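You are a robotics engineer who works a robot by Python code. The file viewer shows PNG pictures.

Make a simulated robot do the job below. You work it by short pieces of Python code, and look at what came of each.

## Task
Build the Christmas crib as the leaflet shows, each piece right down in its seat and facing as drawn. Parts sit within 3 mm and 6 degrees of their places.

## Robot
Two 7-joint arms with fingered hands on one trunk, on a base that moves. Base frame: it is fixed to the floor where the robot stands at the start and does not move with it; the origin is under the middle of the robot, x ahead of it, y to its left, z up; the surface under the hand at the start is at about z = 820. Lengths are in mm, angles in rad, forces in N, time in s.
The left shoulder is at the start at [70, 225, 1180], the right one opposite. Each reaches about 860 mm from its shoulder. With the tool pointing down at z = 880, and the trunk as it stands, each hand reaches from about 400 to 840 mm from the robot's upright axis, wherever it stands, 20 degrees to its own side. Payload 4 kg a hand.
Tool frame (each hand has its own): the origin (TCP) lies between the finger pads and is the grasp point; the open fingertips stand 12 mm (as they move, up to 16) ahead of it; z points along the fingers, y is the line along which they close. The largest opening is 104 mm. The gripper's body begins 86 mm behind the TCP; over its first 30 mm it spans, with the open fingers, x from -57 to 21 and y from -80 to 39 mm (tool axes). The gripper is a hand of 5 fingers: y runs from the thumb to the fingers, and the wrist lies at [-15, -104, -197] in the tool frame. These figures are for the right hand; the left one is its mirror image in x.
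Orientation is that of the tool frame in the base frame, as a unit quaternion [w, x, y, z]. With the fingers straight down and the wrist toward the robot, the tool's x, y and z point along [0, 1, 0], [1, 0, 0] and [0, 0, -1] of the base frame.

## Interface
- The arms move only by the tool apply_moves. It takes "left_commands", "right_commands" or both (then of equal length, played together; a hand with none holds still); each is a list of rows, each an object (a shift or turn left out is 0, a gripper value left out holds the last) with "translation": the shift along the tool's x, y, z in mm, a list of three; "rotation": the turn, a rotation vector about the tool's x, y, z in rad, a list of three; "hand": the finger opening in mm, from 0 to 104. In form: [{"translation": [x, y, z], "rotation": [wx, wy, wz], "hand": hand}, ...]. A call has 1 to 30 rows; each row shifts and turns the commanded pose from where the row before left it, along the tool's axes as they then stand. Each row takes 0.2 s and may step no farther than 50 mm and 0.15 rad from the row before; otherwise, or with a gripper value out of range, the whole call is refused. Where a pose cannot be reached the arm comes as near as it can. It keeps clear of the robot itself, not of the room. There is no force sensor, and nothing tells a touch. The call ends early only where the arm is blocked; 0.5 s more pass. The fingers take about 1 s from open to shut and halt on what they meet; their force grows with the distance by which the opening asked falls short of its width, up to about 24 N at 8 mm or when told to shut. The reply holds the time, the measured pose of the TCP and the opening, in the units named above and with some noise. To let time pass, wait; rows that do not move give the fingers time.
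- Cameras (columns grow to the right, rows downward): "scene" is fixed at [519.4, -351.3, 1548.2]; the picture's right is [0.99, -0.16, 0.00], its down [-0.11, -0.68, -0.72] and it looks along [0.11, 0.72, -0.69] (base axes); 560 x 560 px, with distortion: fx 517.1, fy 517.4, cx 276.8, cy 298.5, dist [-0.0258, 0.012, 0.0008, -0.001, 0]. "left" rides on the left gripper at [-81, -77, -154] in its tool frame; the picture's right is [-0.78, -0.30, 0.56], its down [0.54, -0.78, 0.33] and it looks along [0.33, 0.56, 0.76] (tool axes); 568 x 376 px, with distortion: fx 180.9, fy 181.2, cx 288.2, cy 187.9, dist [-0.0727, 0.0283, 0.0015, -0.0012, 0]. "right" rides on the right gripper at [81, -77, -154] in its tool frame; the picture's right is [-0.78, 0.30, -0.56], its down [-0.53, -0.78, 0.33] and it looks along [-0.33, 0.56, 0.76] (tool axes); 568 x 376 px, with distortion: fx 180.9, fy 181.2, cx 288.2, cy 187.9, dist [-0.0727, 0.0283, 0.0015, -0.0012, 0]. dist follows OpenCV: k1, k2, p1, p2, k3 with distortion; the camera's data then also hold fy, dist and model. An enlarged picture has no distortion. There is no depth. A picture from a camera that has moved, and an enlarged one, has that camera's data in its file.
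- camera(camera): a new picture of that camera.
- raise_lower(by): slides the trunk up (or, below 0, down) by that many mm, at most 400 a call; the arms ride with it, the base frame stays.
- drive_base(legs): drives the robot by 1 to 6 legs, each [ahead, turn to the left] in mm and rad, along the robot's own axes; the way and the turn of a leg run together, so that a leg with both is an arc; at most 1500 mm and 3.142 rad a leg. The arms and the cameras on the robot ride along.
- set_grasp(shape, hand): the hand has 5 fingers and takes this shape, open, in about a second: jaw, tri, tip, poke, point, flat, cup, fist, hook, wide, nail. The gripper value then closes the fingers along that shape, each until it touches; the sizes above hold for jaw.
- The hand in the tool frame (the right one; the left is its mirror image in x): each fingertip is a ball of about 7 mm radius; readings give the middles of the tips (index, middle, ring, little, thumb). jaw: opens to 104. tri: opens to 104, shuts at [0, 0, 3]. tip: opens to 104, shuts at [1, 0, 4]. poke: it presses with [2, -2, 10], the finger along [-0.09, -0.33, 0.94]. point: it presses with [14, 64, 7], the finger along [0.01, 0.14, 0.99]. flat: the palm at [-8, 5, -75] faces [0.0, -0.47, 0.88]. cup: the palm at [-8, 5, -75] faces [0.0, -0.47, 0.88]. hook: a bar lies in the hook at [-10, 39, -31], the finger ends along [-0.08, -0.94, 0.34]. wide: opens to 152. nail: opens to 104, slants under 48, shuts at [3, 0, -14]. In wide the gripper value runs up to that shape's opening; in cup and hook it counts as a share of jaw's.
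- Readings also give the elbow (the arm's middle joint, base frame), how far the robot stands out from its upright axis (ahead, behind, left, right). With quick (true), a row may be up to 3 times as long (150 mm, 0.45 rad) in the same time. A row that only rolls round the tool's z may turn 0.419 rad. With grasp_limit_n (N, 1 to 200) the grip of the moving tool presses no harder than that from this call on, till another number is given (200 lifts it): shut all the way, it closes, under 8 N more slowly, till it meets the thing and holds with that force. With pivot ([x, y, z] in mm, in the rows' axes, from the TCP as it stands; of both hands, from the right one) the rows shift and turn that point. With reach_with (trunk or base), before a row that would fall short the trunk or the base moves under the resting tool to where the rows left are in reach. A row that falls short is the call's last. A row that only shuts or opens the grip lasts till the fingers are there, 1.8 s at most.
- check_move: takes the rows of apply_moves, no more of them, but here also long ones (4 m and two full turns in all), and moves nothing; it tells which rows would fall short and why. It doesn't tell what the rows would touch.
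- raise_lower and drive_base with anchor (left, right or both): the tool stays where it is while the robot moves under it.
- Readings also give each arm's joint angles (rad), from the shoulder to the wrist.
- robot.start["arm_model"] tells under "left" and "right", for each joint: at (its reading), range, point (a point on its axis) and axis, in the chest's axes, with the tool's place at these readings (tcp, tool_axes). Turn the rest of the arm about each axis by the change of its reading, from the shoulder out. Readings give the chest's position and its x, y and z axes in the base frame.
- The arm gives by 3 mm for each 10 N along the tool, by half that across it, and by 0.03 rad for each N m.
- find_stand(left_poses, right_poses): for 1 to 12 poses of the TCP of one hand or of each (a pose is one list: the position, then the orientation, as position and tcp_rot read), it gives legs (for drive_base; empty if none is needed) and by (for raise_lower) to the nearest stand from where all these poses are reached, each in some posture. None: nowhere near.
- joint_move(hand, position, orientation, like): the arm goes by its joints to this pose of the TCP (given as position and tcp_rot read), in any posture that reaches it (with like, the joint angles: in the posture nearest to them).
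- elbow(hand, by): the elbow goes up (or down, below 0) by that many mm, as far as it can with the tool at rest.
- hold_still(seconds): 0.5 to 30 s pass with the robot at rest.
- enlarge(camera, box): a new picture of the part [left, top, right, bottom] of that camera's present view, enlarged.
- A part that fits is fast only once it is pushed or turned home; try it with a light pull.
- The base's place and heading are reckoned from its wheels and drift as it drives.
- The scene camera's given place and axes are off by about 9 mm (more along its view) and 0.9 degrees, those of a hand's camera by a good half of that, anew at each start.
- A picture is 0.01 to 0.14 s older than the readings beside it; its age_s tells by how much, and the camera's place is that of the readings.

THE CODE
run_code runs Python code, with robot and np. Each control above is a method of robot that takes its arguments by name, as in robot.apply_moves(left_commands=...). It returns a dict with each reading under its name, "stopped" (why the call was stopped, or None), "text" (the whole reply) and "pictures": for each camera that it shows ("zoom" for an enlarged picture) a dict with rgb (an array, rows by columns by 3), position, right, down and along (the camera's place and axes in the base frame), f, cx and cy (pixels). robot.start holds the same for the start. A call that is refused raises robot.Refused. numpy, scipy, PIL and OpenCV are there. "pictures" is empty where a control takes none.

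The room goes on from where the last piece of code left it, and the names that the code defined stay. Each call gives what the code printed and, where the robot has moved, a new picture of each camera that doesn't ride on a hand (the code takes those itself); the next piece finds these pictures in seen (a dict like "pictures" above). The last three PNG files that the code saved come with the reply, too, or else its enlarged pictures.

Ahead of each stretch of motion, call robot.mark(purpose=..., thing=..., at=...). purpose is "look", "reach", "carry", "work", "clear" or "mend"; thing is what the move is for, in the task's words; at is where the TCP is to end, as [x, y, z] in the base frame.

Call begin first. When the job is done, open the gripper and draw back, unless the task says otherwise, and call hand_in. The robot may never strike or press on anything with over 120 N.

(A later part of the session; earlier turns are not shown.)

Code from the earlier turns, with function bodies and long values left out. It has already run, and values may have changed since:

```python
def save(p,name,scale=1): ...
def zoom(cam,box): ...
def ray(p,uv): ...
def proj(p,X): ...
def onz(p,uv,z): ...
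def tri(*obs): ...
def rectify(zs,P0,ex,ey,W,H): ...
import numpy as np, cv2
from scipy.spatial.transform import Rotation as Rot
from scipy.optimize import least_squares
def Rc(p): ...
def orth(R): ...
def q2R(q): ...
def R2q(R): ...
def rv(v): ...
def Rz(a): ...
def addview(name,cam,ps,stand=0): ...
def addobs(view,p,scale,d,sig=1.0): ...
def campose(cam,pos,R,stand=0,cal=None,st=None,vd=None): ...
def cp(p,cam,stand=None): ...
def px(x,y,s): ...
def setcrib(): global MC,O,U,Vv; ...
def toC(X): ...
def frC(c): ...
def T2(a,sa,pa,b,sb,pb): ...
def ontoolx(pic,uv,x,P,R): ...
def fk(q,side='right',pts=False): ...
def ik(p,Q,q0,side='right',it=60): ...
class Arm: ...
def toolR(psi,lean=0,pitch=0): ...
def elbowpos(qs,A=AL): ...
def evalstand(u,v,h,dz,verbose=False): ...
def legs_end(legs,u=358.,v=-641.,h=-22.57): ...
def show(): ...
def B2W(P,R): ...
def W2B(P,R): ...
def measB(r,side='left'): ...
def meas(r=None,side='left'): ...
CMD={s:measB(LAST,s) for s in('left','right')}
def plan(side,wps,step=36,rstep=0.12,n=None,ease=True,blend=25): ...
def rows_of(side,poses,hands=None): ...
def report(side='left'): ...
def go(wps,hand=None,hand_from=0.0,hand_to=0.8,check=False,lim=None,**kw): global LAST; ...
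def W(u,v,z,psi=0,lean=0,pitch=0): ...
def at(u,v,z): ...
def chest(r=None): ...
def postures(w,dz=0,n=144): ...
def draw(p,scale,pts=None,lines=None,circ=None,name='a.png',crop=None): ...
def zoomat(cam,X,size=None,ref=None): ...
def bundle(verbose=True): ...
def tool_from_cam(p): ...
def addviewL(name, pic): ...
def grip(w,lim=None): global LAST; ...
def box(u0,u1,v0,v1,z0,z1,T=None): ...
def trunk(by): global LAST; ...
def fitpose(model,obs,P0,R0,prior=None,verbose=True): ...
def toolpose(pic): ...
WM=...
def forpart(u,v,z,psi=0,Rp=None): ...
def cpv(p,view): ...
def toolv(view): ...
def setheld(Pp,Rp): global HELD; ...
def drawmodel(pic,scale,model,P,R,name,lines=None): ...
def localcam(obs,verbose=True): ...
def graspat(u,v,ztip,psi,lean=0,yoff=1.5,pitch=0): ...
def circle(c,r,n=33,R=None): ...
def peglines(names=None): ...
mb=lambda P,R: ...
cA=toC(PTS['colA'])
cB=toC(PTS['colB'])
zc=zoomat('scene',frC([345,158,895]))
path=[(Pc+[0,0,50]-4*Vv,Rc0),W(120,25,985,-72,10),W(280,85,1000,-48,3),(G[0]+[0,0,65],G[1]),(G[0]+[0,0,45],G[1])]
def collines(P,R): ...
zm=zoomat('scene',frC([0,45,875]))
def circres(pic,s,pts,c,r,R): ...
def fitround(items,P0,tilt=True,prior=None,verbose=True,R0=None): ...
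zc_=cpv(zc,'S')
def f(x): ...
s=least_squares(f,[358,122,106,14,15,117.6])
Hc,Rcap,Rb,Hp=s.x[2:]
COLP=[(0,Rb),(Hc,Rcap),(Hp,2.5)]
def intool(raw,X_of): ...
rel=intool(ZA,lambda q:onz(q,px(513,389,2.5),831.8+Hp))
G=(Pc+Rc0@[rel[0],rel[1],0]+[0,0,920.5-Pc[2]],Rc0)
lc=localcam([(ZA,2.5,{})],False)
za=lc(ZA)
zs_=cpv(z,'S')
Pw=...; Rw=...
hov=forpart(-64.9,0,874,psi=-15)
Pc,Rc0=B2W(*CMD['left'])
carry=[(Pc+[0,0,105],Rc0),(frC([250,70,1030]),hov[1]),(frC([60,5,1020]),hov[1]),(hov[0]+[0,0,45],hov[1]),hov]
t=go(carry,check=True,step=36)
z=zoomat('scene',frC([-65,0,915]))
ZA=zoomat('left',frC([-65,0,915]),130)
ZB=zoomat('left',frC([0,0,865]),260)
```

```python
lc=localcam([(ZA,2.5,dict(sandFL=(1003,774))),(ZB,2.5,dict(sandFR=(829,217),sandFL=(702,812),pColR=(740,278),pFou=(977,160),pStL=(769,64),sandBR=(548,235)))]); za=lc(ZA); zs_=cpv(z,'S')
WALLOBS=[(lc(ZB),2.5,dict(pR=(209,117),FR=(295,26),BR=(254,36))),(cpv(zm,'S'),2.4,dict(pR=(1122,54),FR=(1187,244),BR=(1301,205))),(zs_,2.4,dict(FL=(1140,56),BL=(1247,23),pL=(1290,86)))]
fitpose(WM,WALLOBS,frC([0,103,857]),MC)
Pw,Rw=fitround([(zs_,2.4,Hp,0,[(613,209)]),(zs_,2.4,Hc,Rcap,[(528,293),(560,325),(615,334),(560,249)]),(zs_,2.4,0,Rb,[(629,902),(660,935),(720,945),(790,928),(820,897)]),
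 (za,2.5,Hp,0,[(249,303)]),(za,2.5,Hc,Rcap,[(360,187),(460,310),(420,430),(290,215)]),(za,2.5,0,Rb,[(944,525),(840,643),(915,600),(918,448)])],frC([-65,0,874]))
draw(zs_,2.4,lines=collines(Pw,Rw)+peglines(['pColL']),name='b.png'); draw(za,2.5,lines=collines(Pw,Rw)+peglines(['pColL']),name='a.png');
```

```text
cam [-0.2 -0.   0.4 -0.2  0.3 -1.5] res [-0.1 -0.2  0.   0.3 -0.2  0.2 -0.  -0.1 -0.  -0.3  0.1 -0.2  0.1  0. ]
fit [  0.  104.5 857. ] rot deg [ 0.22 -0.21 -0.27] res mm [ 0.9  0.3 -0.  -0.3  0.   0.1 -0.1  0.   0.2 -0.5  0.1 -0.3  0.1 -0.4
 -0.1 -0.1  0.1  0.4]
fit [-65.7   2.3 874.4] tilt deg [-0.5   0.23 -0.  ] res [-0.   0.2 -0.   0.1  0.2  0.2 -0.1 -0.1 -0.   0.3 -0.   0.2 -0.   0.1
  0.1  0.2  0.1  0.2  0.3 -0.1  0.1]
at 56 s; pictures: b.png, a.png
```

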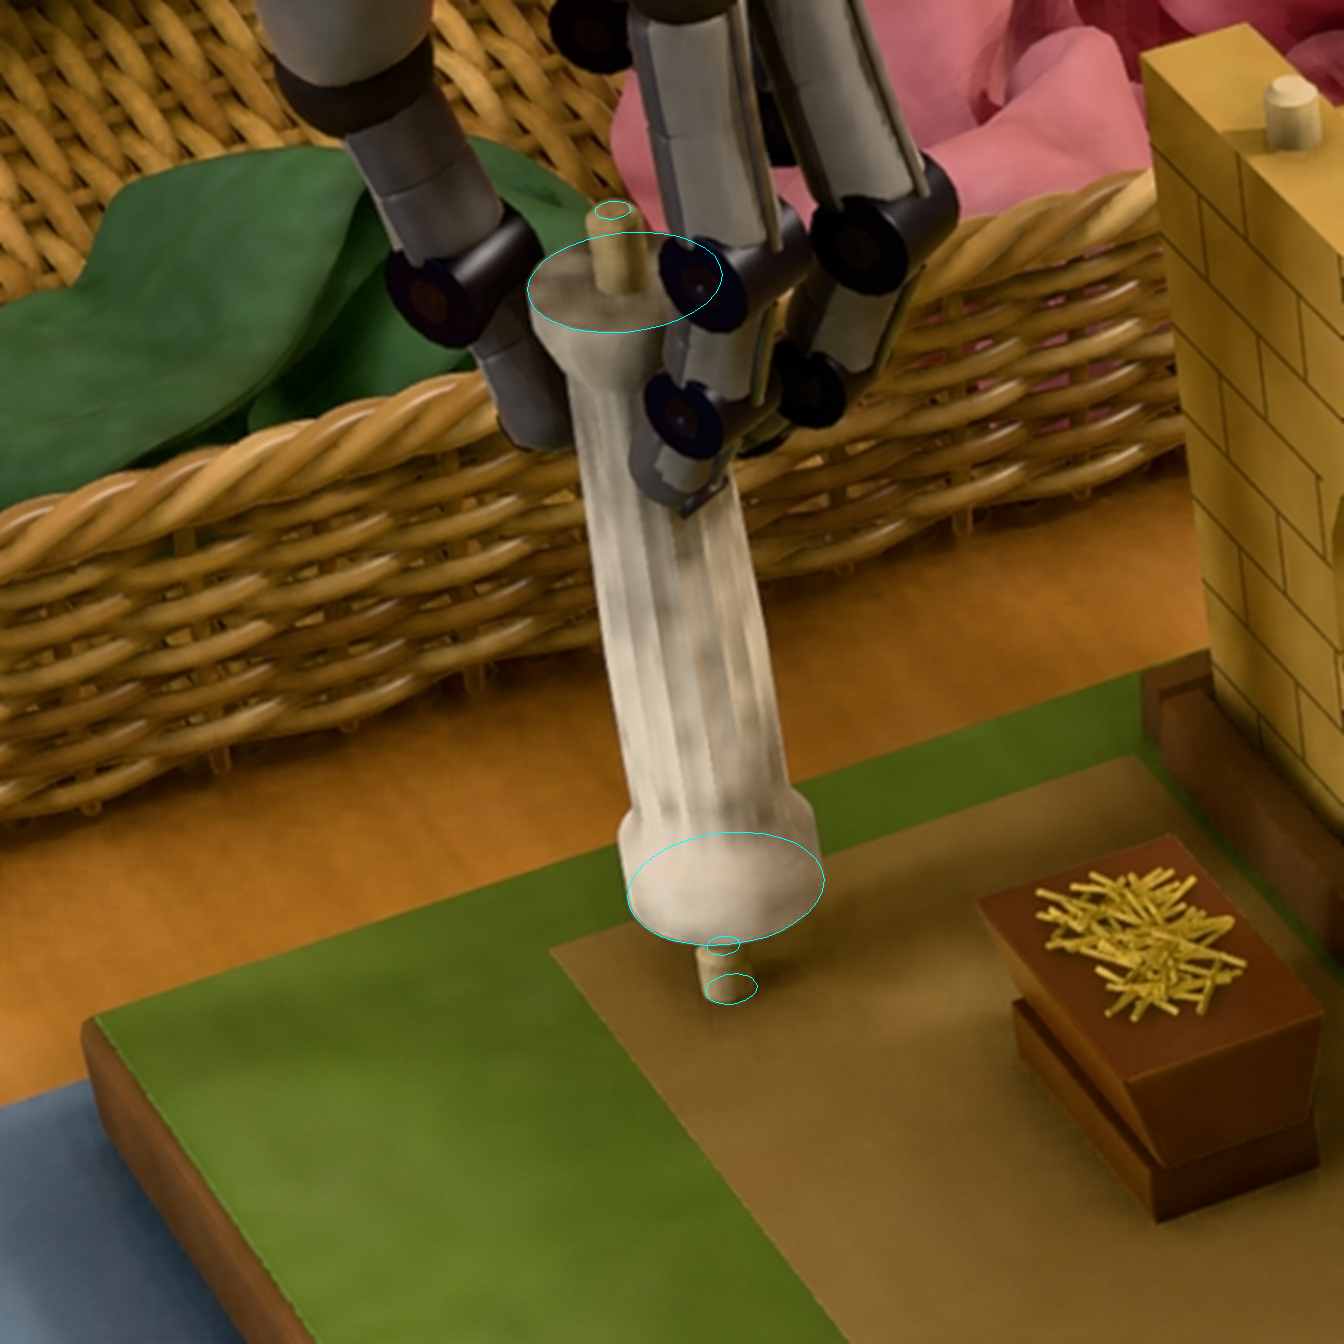

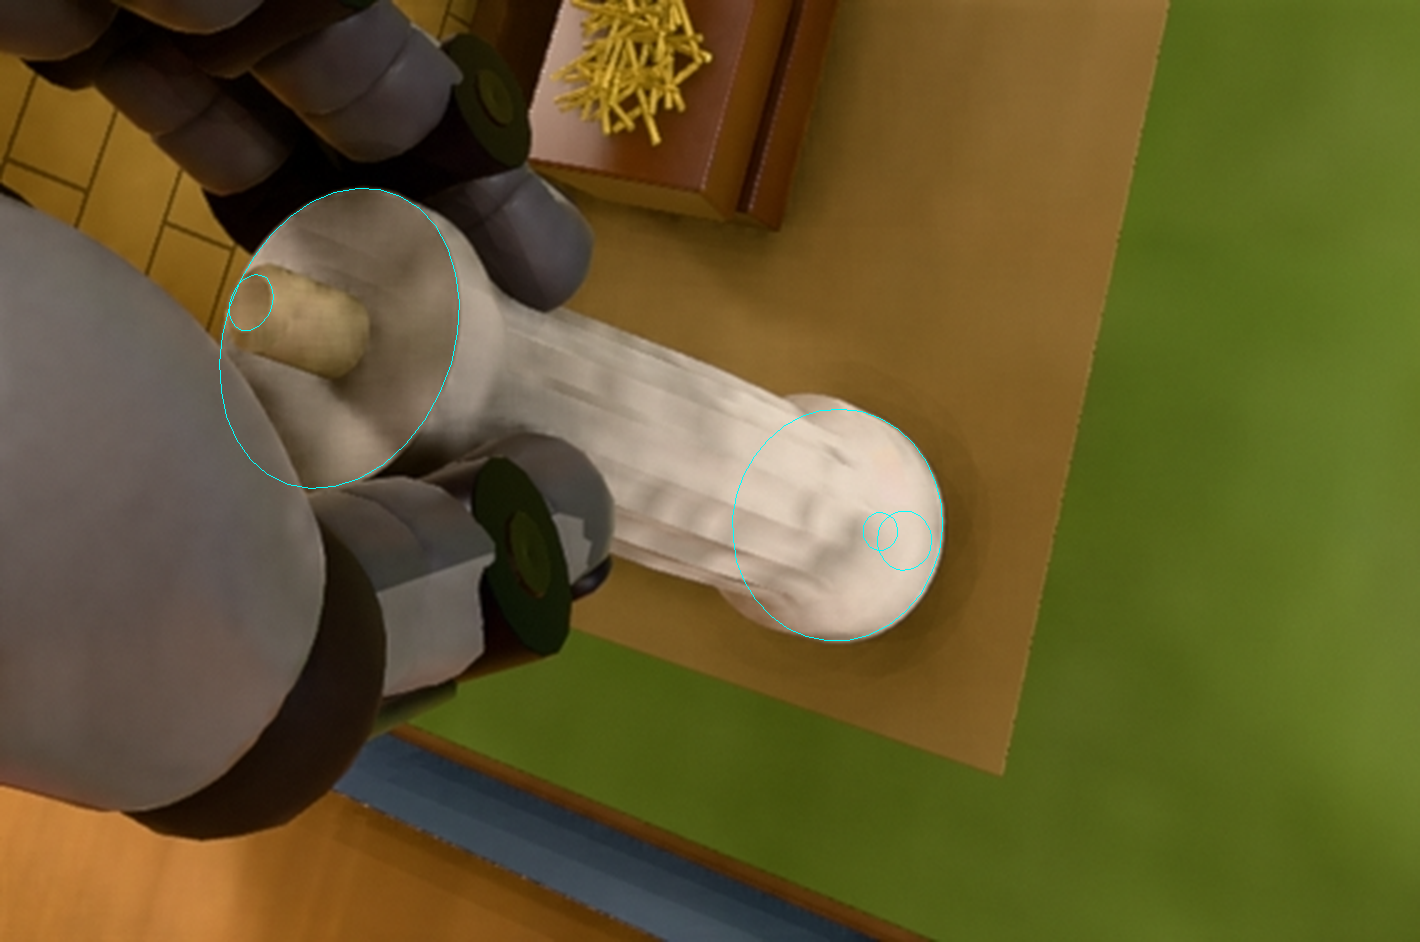

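```python
setheld(Pw,Rw)
go([forpart(-64.9,-0.2,870),forpart(-64.9,-0.2,860.8)],step=3.5,blend=1.5)
z=zoomat('scene',frC([-65,0,915])); draw(cpv(z,'S'),2.4,lines=collines(frC([-64.9,-0.2,860.8]),MC),name='b.png');
```

```text
left TCP [-64.8  -2.8 946.1] err [-0.2  0.6 -2.6] rot err(mrad) [-3. -6. -2.] w 13.2 q [ 1.83  2.29 -1.93  1.35  2.11 -1.17 -1.38] elbow [ -52. -348. 1204.] chest z 1263.0 stop None
at 57 s; pictures: scene, b.png
```

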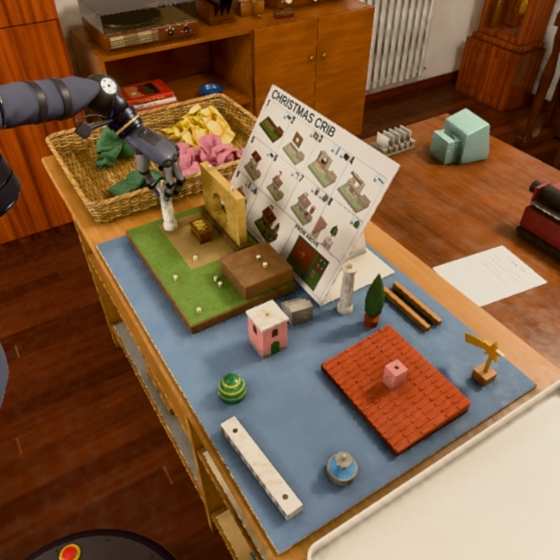

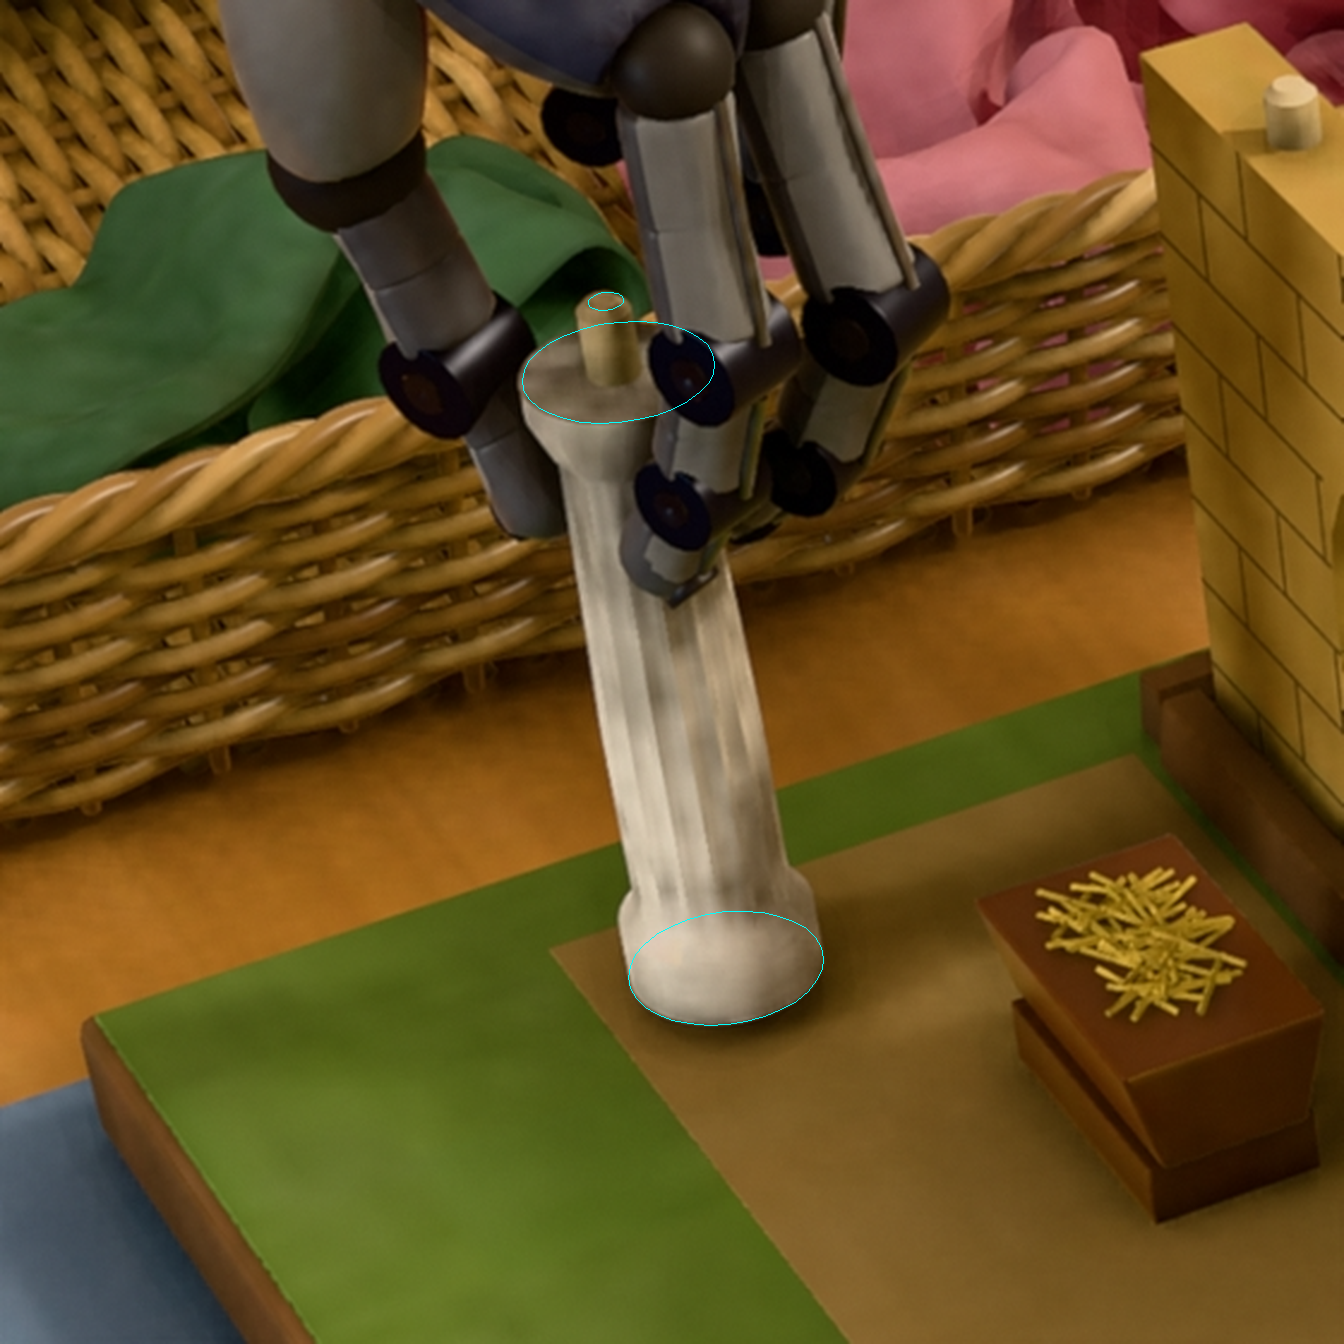

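```python
go([forpart(-64.9,-0.2,854.8)],n=3)
z=zoomat('scene',frC([-65,0,915])); draw(cpv(z,'S'),2,lines=collines(frC([-64.9,-0.2,856.5]),MC),name='c.png');
X=onz(cpv(z,'S'),px(0,0,1),0)
robot.mark(purpose='clear',thing='column',at=at(-65,-3,1005))
grip(44)
Pc,Rc0=B2W(*CMD['left'])
G=graspat(cB[0]+.4,cB[1]+.4,916,5,0,yoff=0)
path=[(Pc+[0,0,75],Rc0),W(110,20,1025,-28),W(300,130,1015,0),(G[0]+[0,0,72],G[1]),(G[0]+[0,0,45],G[1])]
t=go(path,check=True,step=38); print(t[:200])
robot.mark(purpose='reach',thing='second column',at=at(*toC(G[0])))
if t.startswith('every'): go(path,step=38)
z=zoomat('scene',frC([328,192,915]),120); draw(z,2.4,lines=collines(frC([cB[0]+.4,cB[1]+.4,832]),MC),name='b.png')
ZA=zoomat('left',frC([cB[0],cB[1],920]),150); save(ZA,'a.png',2.5)
```

```text
left TCP [-65.   -2.6 943.2] err [-0.4  0.8  0.5] rot err(mrad) [-3. -4. -2.] w 13.3 q [ 1.84  2.29 -1.94  1.34  2.11 -1.17 -1.39] elbow [ -51. -347. 1202.] chest z 1263.1 stop None
left TCP [-64.1  -2.8 941.1] err [ 0.5  0.6 -1.6] rot err(mrad) [-4. -2.  0.] w 44.0 q [ 1.84  2.29 -1.95  1.34  2.11 -1.17 -1.39] elbow [ -51. -347. 1202.] chest z 1263.0 stop None
[[-9.8, 28.7, 4.3], [9.0, 28.8, 3.4], [25.2, -6.0, -55.4], [35.5, -7.8, -62.2], [-0.7, -29.8, 2.8]]
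every row is in reach
left fingertips at the last pose, as now bent (base frame): [[783.0, 354.0, 959.0], [774.0, 370.0, 959.0], [736.0, 368.0, 1019.0], [729.0, 377.0, 1025.0], [726.0, 335.0, 960.0]]
left TCP [329.1 191.9 963.3] err [ 0.5 -0.2 -1.4] rot err(mrad) [-2. -1. -6.] w 44.2 q [ 1.35  1.33 -1.63  1.78  0.8  -1.11  1.39] elbow [  67.  -77. 1240.] chest z 1264.2 stop None
at 64 s; pictures: scene, c.png, b.png, a.png
```

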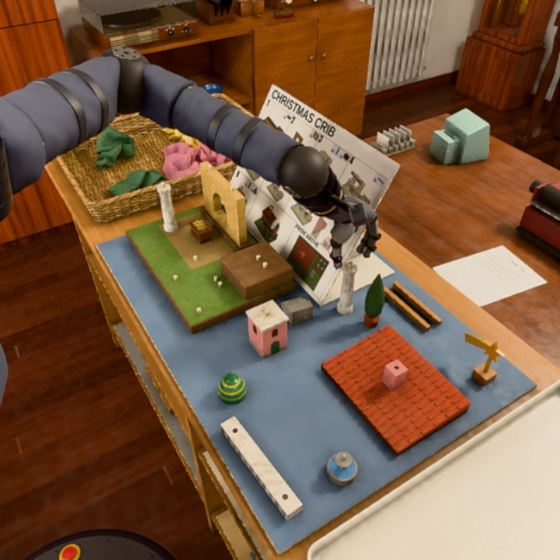

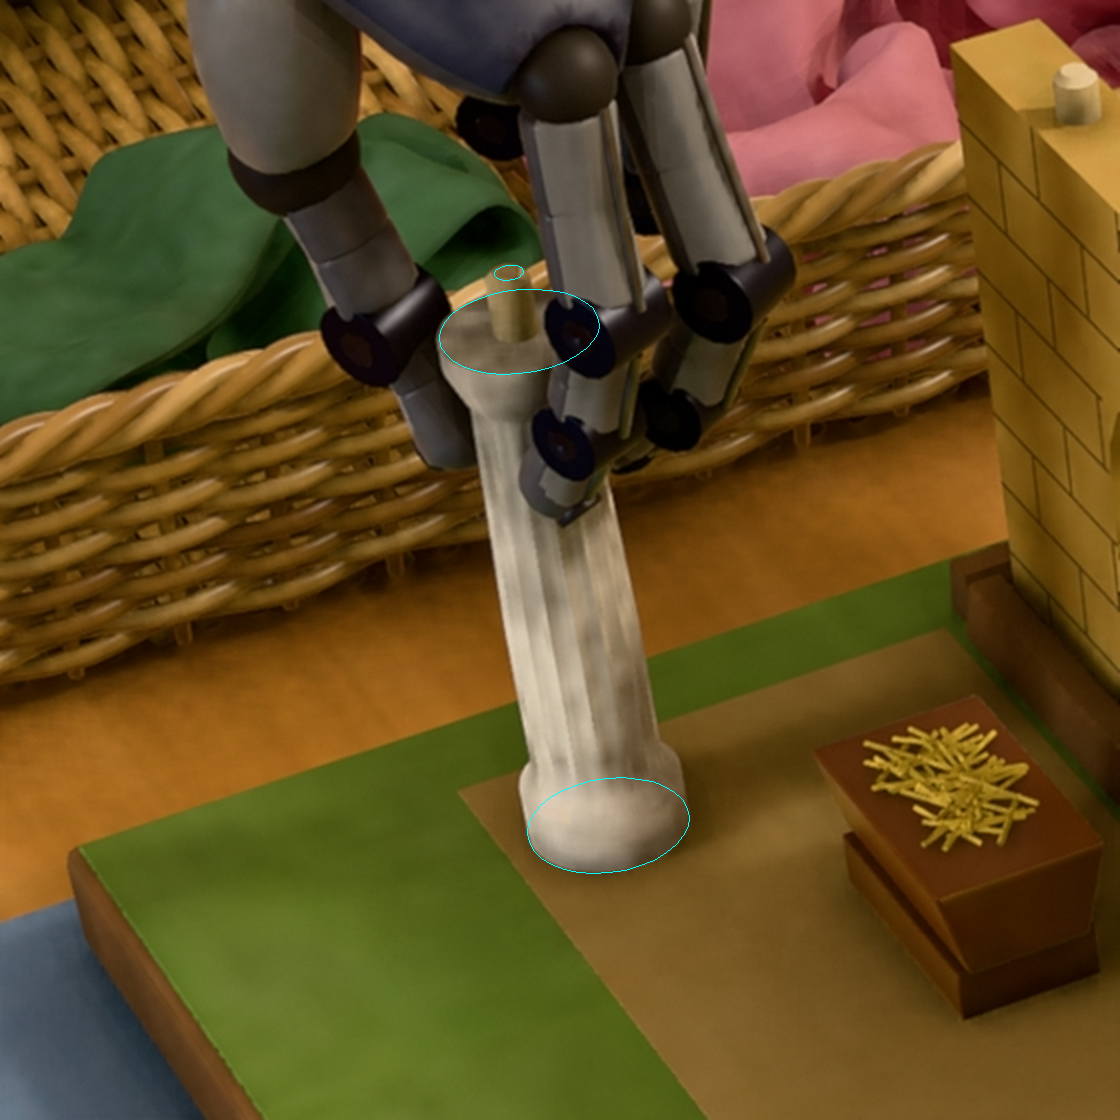

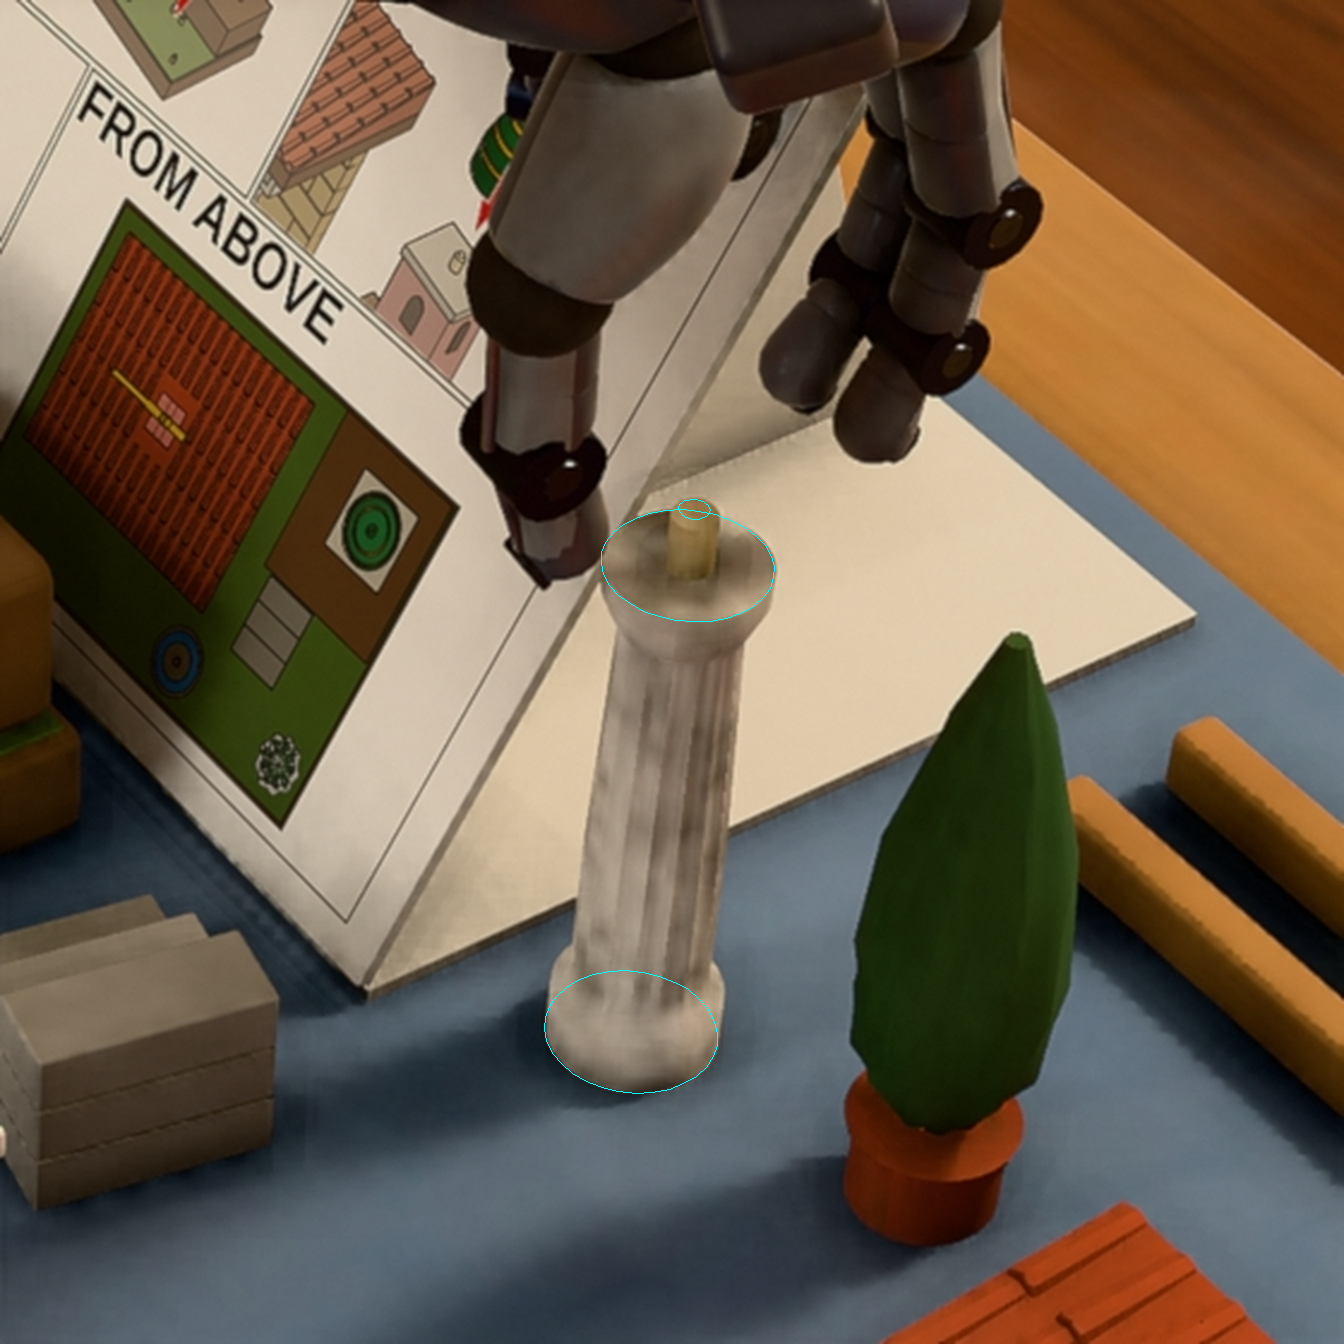

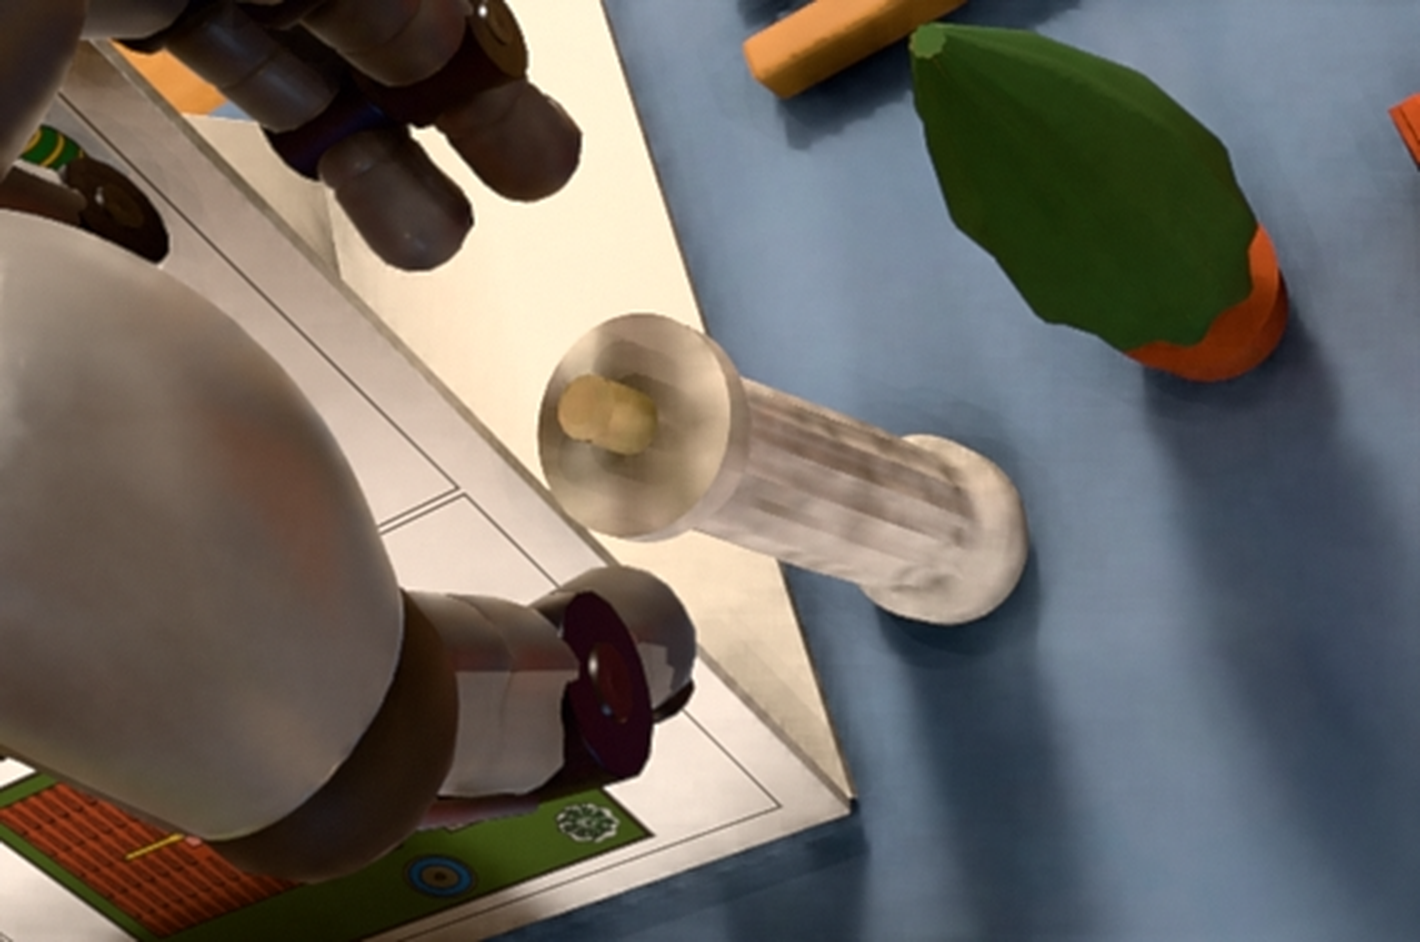

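```python
zs_=cpv(z,'S'); lc=localcam([(ZA,2.5,dict(cyp=(928,41),colB=(585,406)))]); za=lc(ZA)
def plane(pic,s,a,b):
    o,d1=ray(pic,px(*a,s)); _,d2=ray(pic,px(*b,s)); n=np.cross(d1,d2); return n,n@o
n1,c1=plane(zs_,2.4,(362,985),(848,95)); n2,c2=plane(za,2.5,(850,812),(80,50))
for zz in (836,960,1010):
    print(zz,np.round(toC(np.linalg.solve([n1,n2,[0,0,1]],[c1,c2,zz])),1))
print(T2(zs_,2.4,(363,986),za,2.5,(851,812)))
rel=intool(ZA,lambda q:onz(q,px(585,406,2.5),831.8+Hp)); print('peg in tool',np.round(rel,1))
Pc,Rc0=B2W(*CMD['left'])
G=(Pc+Rc0@[rel[0]-0.5,rel[1]-0.8,0]+[0,0,920.5-Pc[2]],Rc0); print(toC(G[0]))
for q in [(46,28,-40),(57,39,-86),(34,36,-38),(17,50,-25),(17,35,4)]: print(q,np.round(toC(G[0]+G[1]@q)))
```

```text
cam [-0.7 -0.3 -0.3 -0.8  1.2  0.9] res [-0.1 -0.1  0.1  0.3]
836 [277.2 186.2 836. ]
960 [291.3 233.  960. ]
1010 [ 297.   251.9 1010. ]
(array([299.8, 153.8, 839.5]), [0.87, 0.87])
peg in tool [ 1.6  1.1 13.5]
[327.53290148 192.35248954 920.5       ]
(46, 28, -40) [279. 216. 960.]
(57, 39, -86) [ 267.  226. 1006.]
(34, 36, -38) [291. 225. 958.]
(17, 50, -25) [306. 241. 946.]
(17, 35, 4) [308. 226. 916.]
at 64 s; pictures: none, as the robot has not moved
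```

```python
Pt,Rt=toolpose(ZA['raw']); zl=cp(ZA['raw'],'left')
for x in (16,19): print('ring cap in hand cam',ontoolx(zl,px(117,205,2.5),x,Pt,Rt))
PA,RA=frC([358.7,121.8,918.4]),toolR(-35)
for n,q,x in [('ring DIP',(512,337),17),('ring PIP',(718,368),18),('index PIP',(786,606),-17),('index DIP',(697,742),-17),('mid PIP',(903,520),0),('index MCP',(840,270),-9),('thumb MCP',(265,425),0),('thumb IP',(318,634),-9)]:
    print(n,ontoolx(zc_,px(*q,2.4),x,PA,RA))
def onu(pic,uv,u):
    o,d=ray(pic,uv); o=toC(o); d=d@MC; return o+d*(u-o[0])/d[0]
E0=onu(zs_,px(362,985,2.4),298.5); E1=onu(zs_,px(848,95,2.4),298.5); print(E0,E1, onu(za,px(850,812,2.5),298.5),onu(za,px(80,50,2.5),298.5))
```

```text
ring cap in hand cam [ 16.   19.9 -45.3]
ring cap in hand cam [ 19.   22.9 -41.8]
ring DIP [ 17.   -2.9 -45.2]
ring PIP [ 18.   21.9 -40.5]
index PIP [-17.   29.2 -34.7]
index DIP [-17.   20.7 -12.1]
mid PIP [  0.   43.7 -33.4]
index MCP [ -9.   31.7 -79.4]
thumb MCP [  0.  -32.1 -44.9]
thumb IP [ -9.  -24.7 -19.9]
[298.5        155.63343532 837.20581712] [298.5        241.20233691 994.50658638] [298.5        153.50884861 838.69548075] [298.5        242.19093655 997.09160289]
at 64 s; pictures: none, as the robot has not moved
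```

```python
c=toC(G[0]); G=graspat(c[0],c[1],918.5,10,12,yoff=0)
go([(G[0]+[0,0,22],G[1]),G],step=13,blend=8)
grip(0,12)
z=zoomat('scene',frC([328,192,895])); save(z,'b.png',2.4)
ZA=zoomat('left',frC([cB[0],cB[1],895]),130); save(ZA,'a.png',2.5)
```

```text
left TCP [330.  192.3 920.3] err [ 1.7 -0.1 -1.8] rot err(mrad) [-5. -3. -4.] w 44.2 q [ 1.36  1.15 -1.73  1.66  0.75 -1.31  1.46] elbow [ 110.  -44. 1226.] chest z 1261.1 stop None
left TCP [329.3 192.2 920.3] err [ 1.1 -0.3 -1.8] rot err(mrad) [-5. -3. -4.] w 13.8 q [ 1.36  1.15 -1.73  1.66  0.74 -1.31  1.46] elbow [ 110.  -44. 1226.] chest z 1261.2 stop None
[[-8.0, 12.8, 4.2], [8.9, 13.6, 3.8], [24.7, -7.4, -60.1], [36.0, -7.2, -65.7], [-0.2, -14.9, 2.8]]
at 67 s; pictures: scene, b.png, a.png
```

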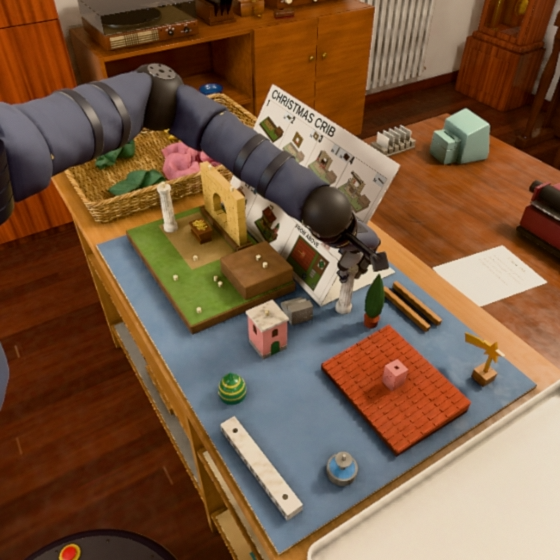

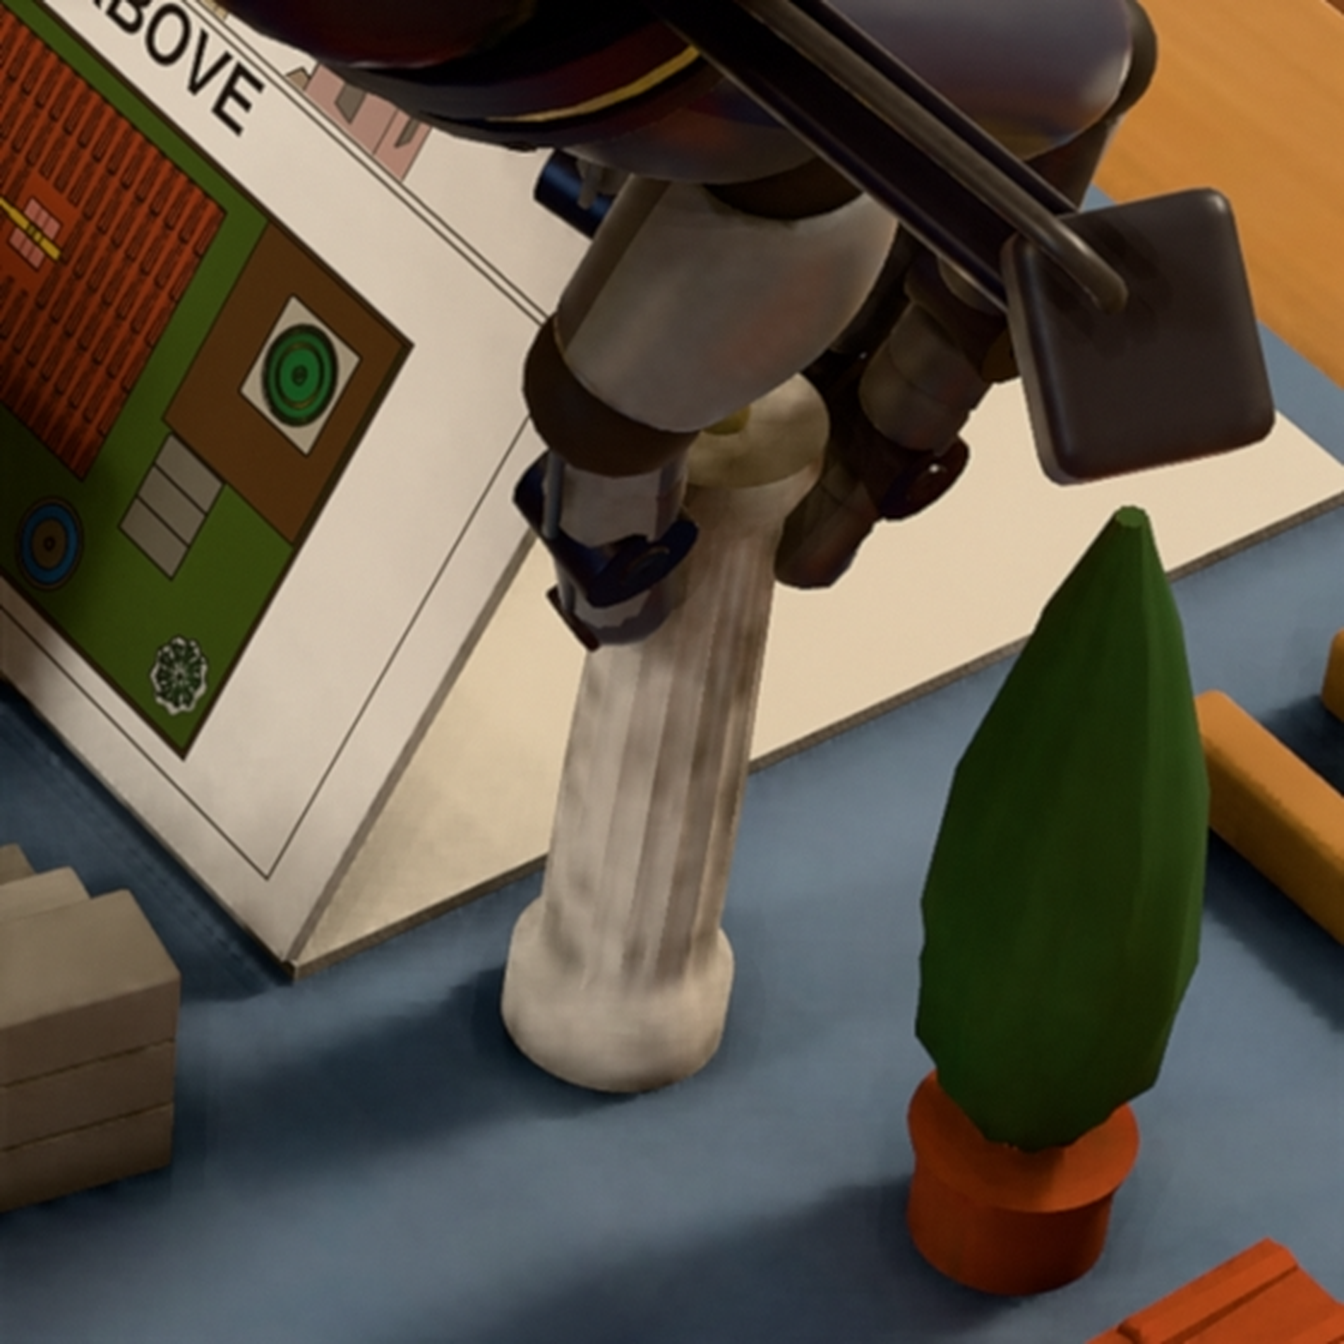

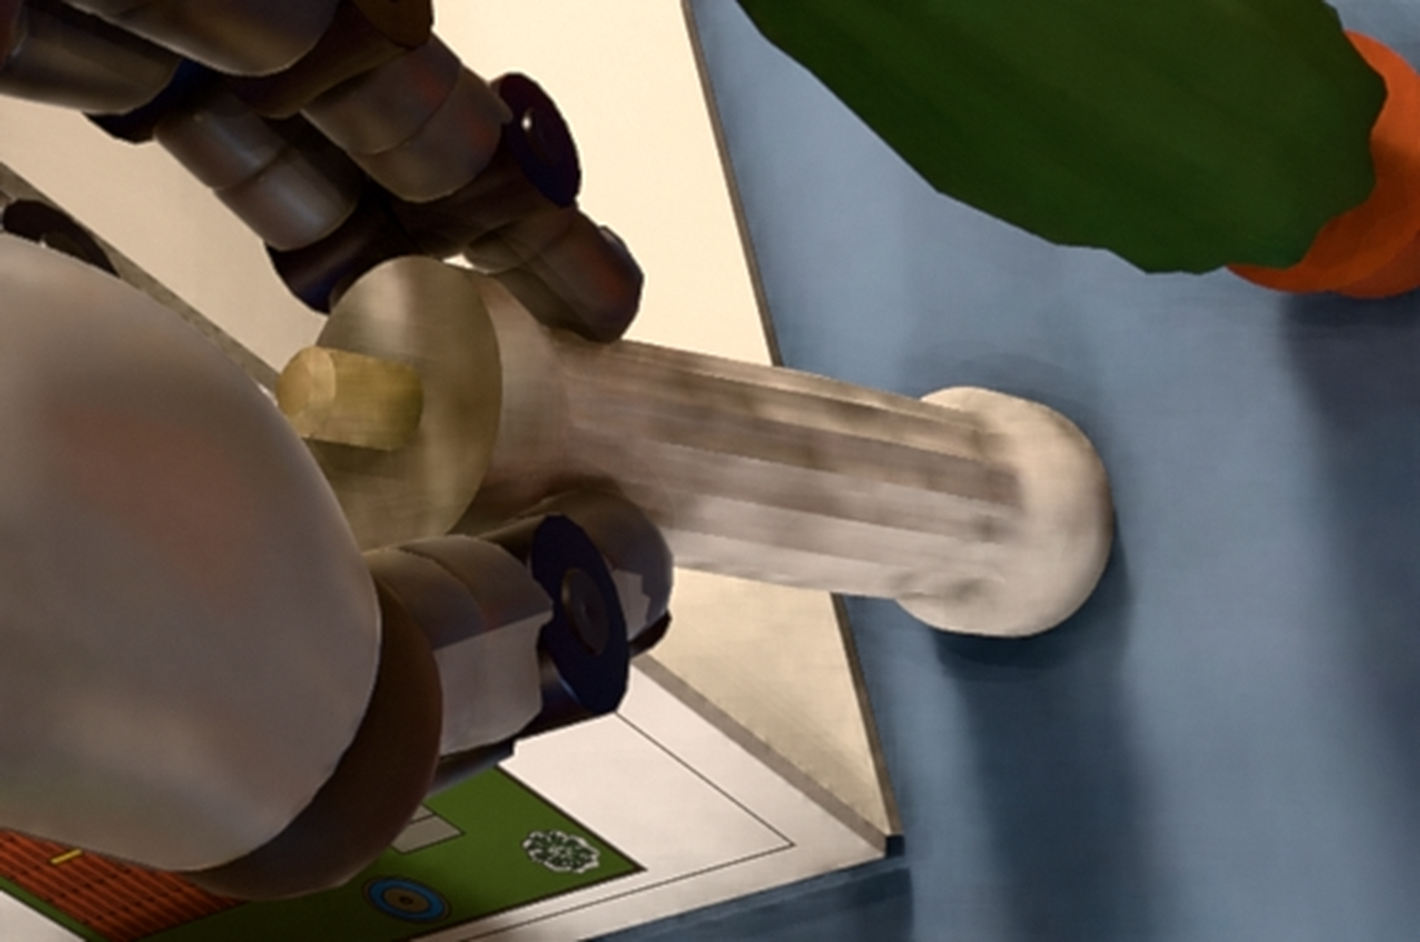

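```python
lc=localcam([(ZA,2.5,{})],False); za=lc(ZA); zs_=cpv(z,'S')
Pw,Rw=fitround([(zs_,2.4,Hc,Rcap,[(829,425),(730,487),(790,474)]),(zs_,2.4,0,Rb,[(501,1005),(625,1092),(725,1022),(540,1067)]),
 (za,2.5,Hp,0,[(294,385)]),(za,2.5,Hc,Rcap,[(420,255),(501,390),(450,528)]),(za,2.5,0,Rb,[(1113,515),(1020,637),(1085,595),(1088,445)])],frC([328.5,192,832]))
setheld(Pw,Rw)
robot.mark(purpose='carry',thing='second column',at=at(65,0,947))
hov=forpart(64.9,0,874,psi=-52); print(toC(hov[0]))
Pc,Rc0=B2W(*CMD['left'])
carry=[(Pc+[0,0,70],Rc0),(frC([300,150,1025]),Rc0@rv([0,0,.15])),(frC([170,40,1025]),hov[1]),(hov[0]+[0,0,45],hov[1]),hov]
t=go(carry,check=True,step=36); print(t[:100])
if t.startswith('every'): go(carry,step=36)
z=zoomat('scene',frC([65,0,915])); save(z,'b.png',2.4)
ZA=zoomat('left',frC([65,0,915]),130); save(ZA,'a.png',2.5)
ZB=zoomat('left',frC([60,0,900]),300); save(ZB,'c.png',2.5)
```

```text
fit [326.1 190.6 831.9] tilt deg [-1.86  1.18  0.  ] res [ 0.2  0.1 -0.   0.1  0.1  0.1  0.2  0.3  0.   0.  -0.1  0.2  0.2  0.
 -0.3 -0.1]
[ 6.42763573e+01 -9.61558655e-01  9.64297028e+02]
every row is in reach
left fingertips at the last pose, as now bent (base frame): [[482.0, 506.0, 95
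left TCP [ 6.530e+01 -5.000e-01  9.628e+02] err [ 1.1  0.5 -1.5] rot err(mrad) [-2.  0. -4.] w 13.9 q [ 1.5   2.37 -1.91  2.03  1.74 -0.54 -0.73] elbow [ -53. -382. 1270.] chest z 1262.4 stop None
at 71 s; pictures: scene, b.png, a.png, c.png
```

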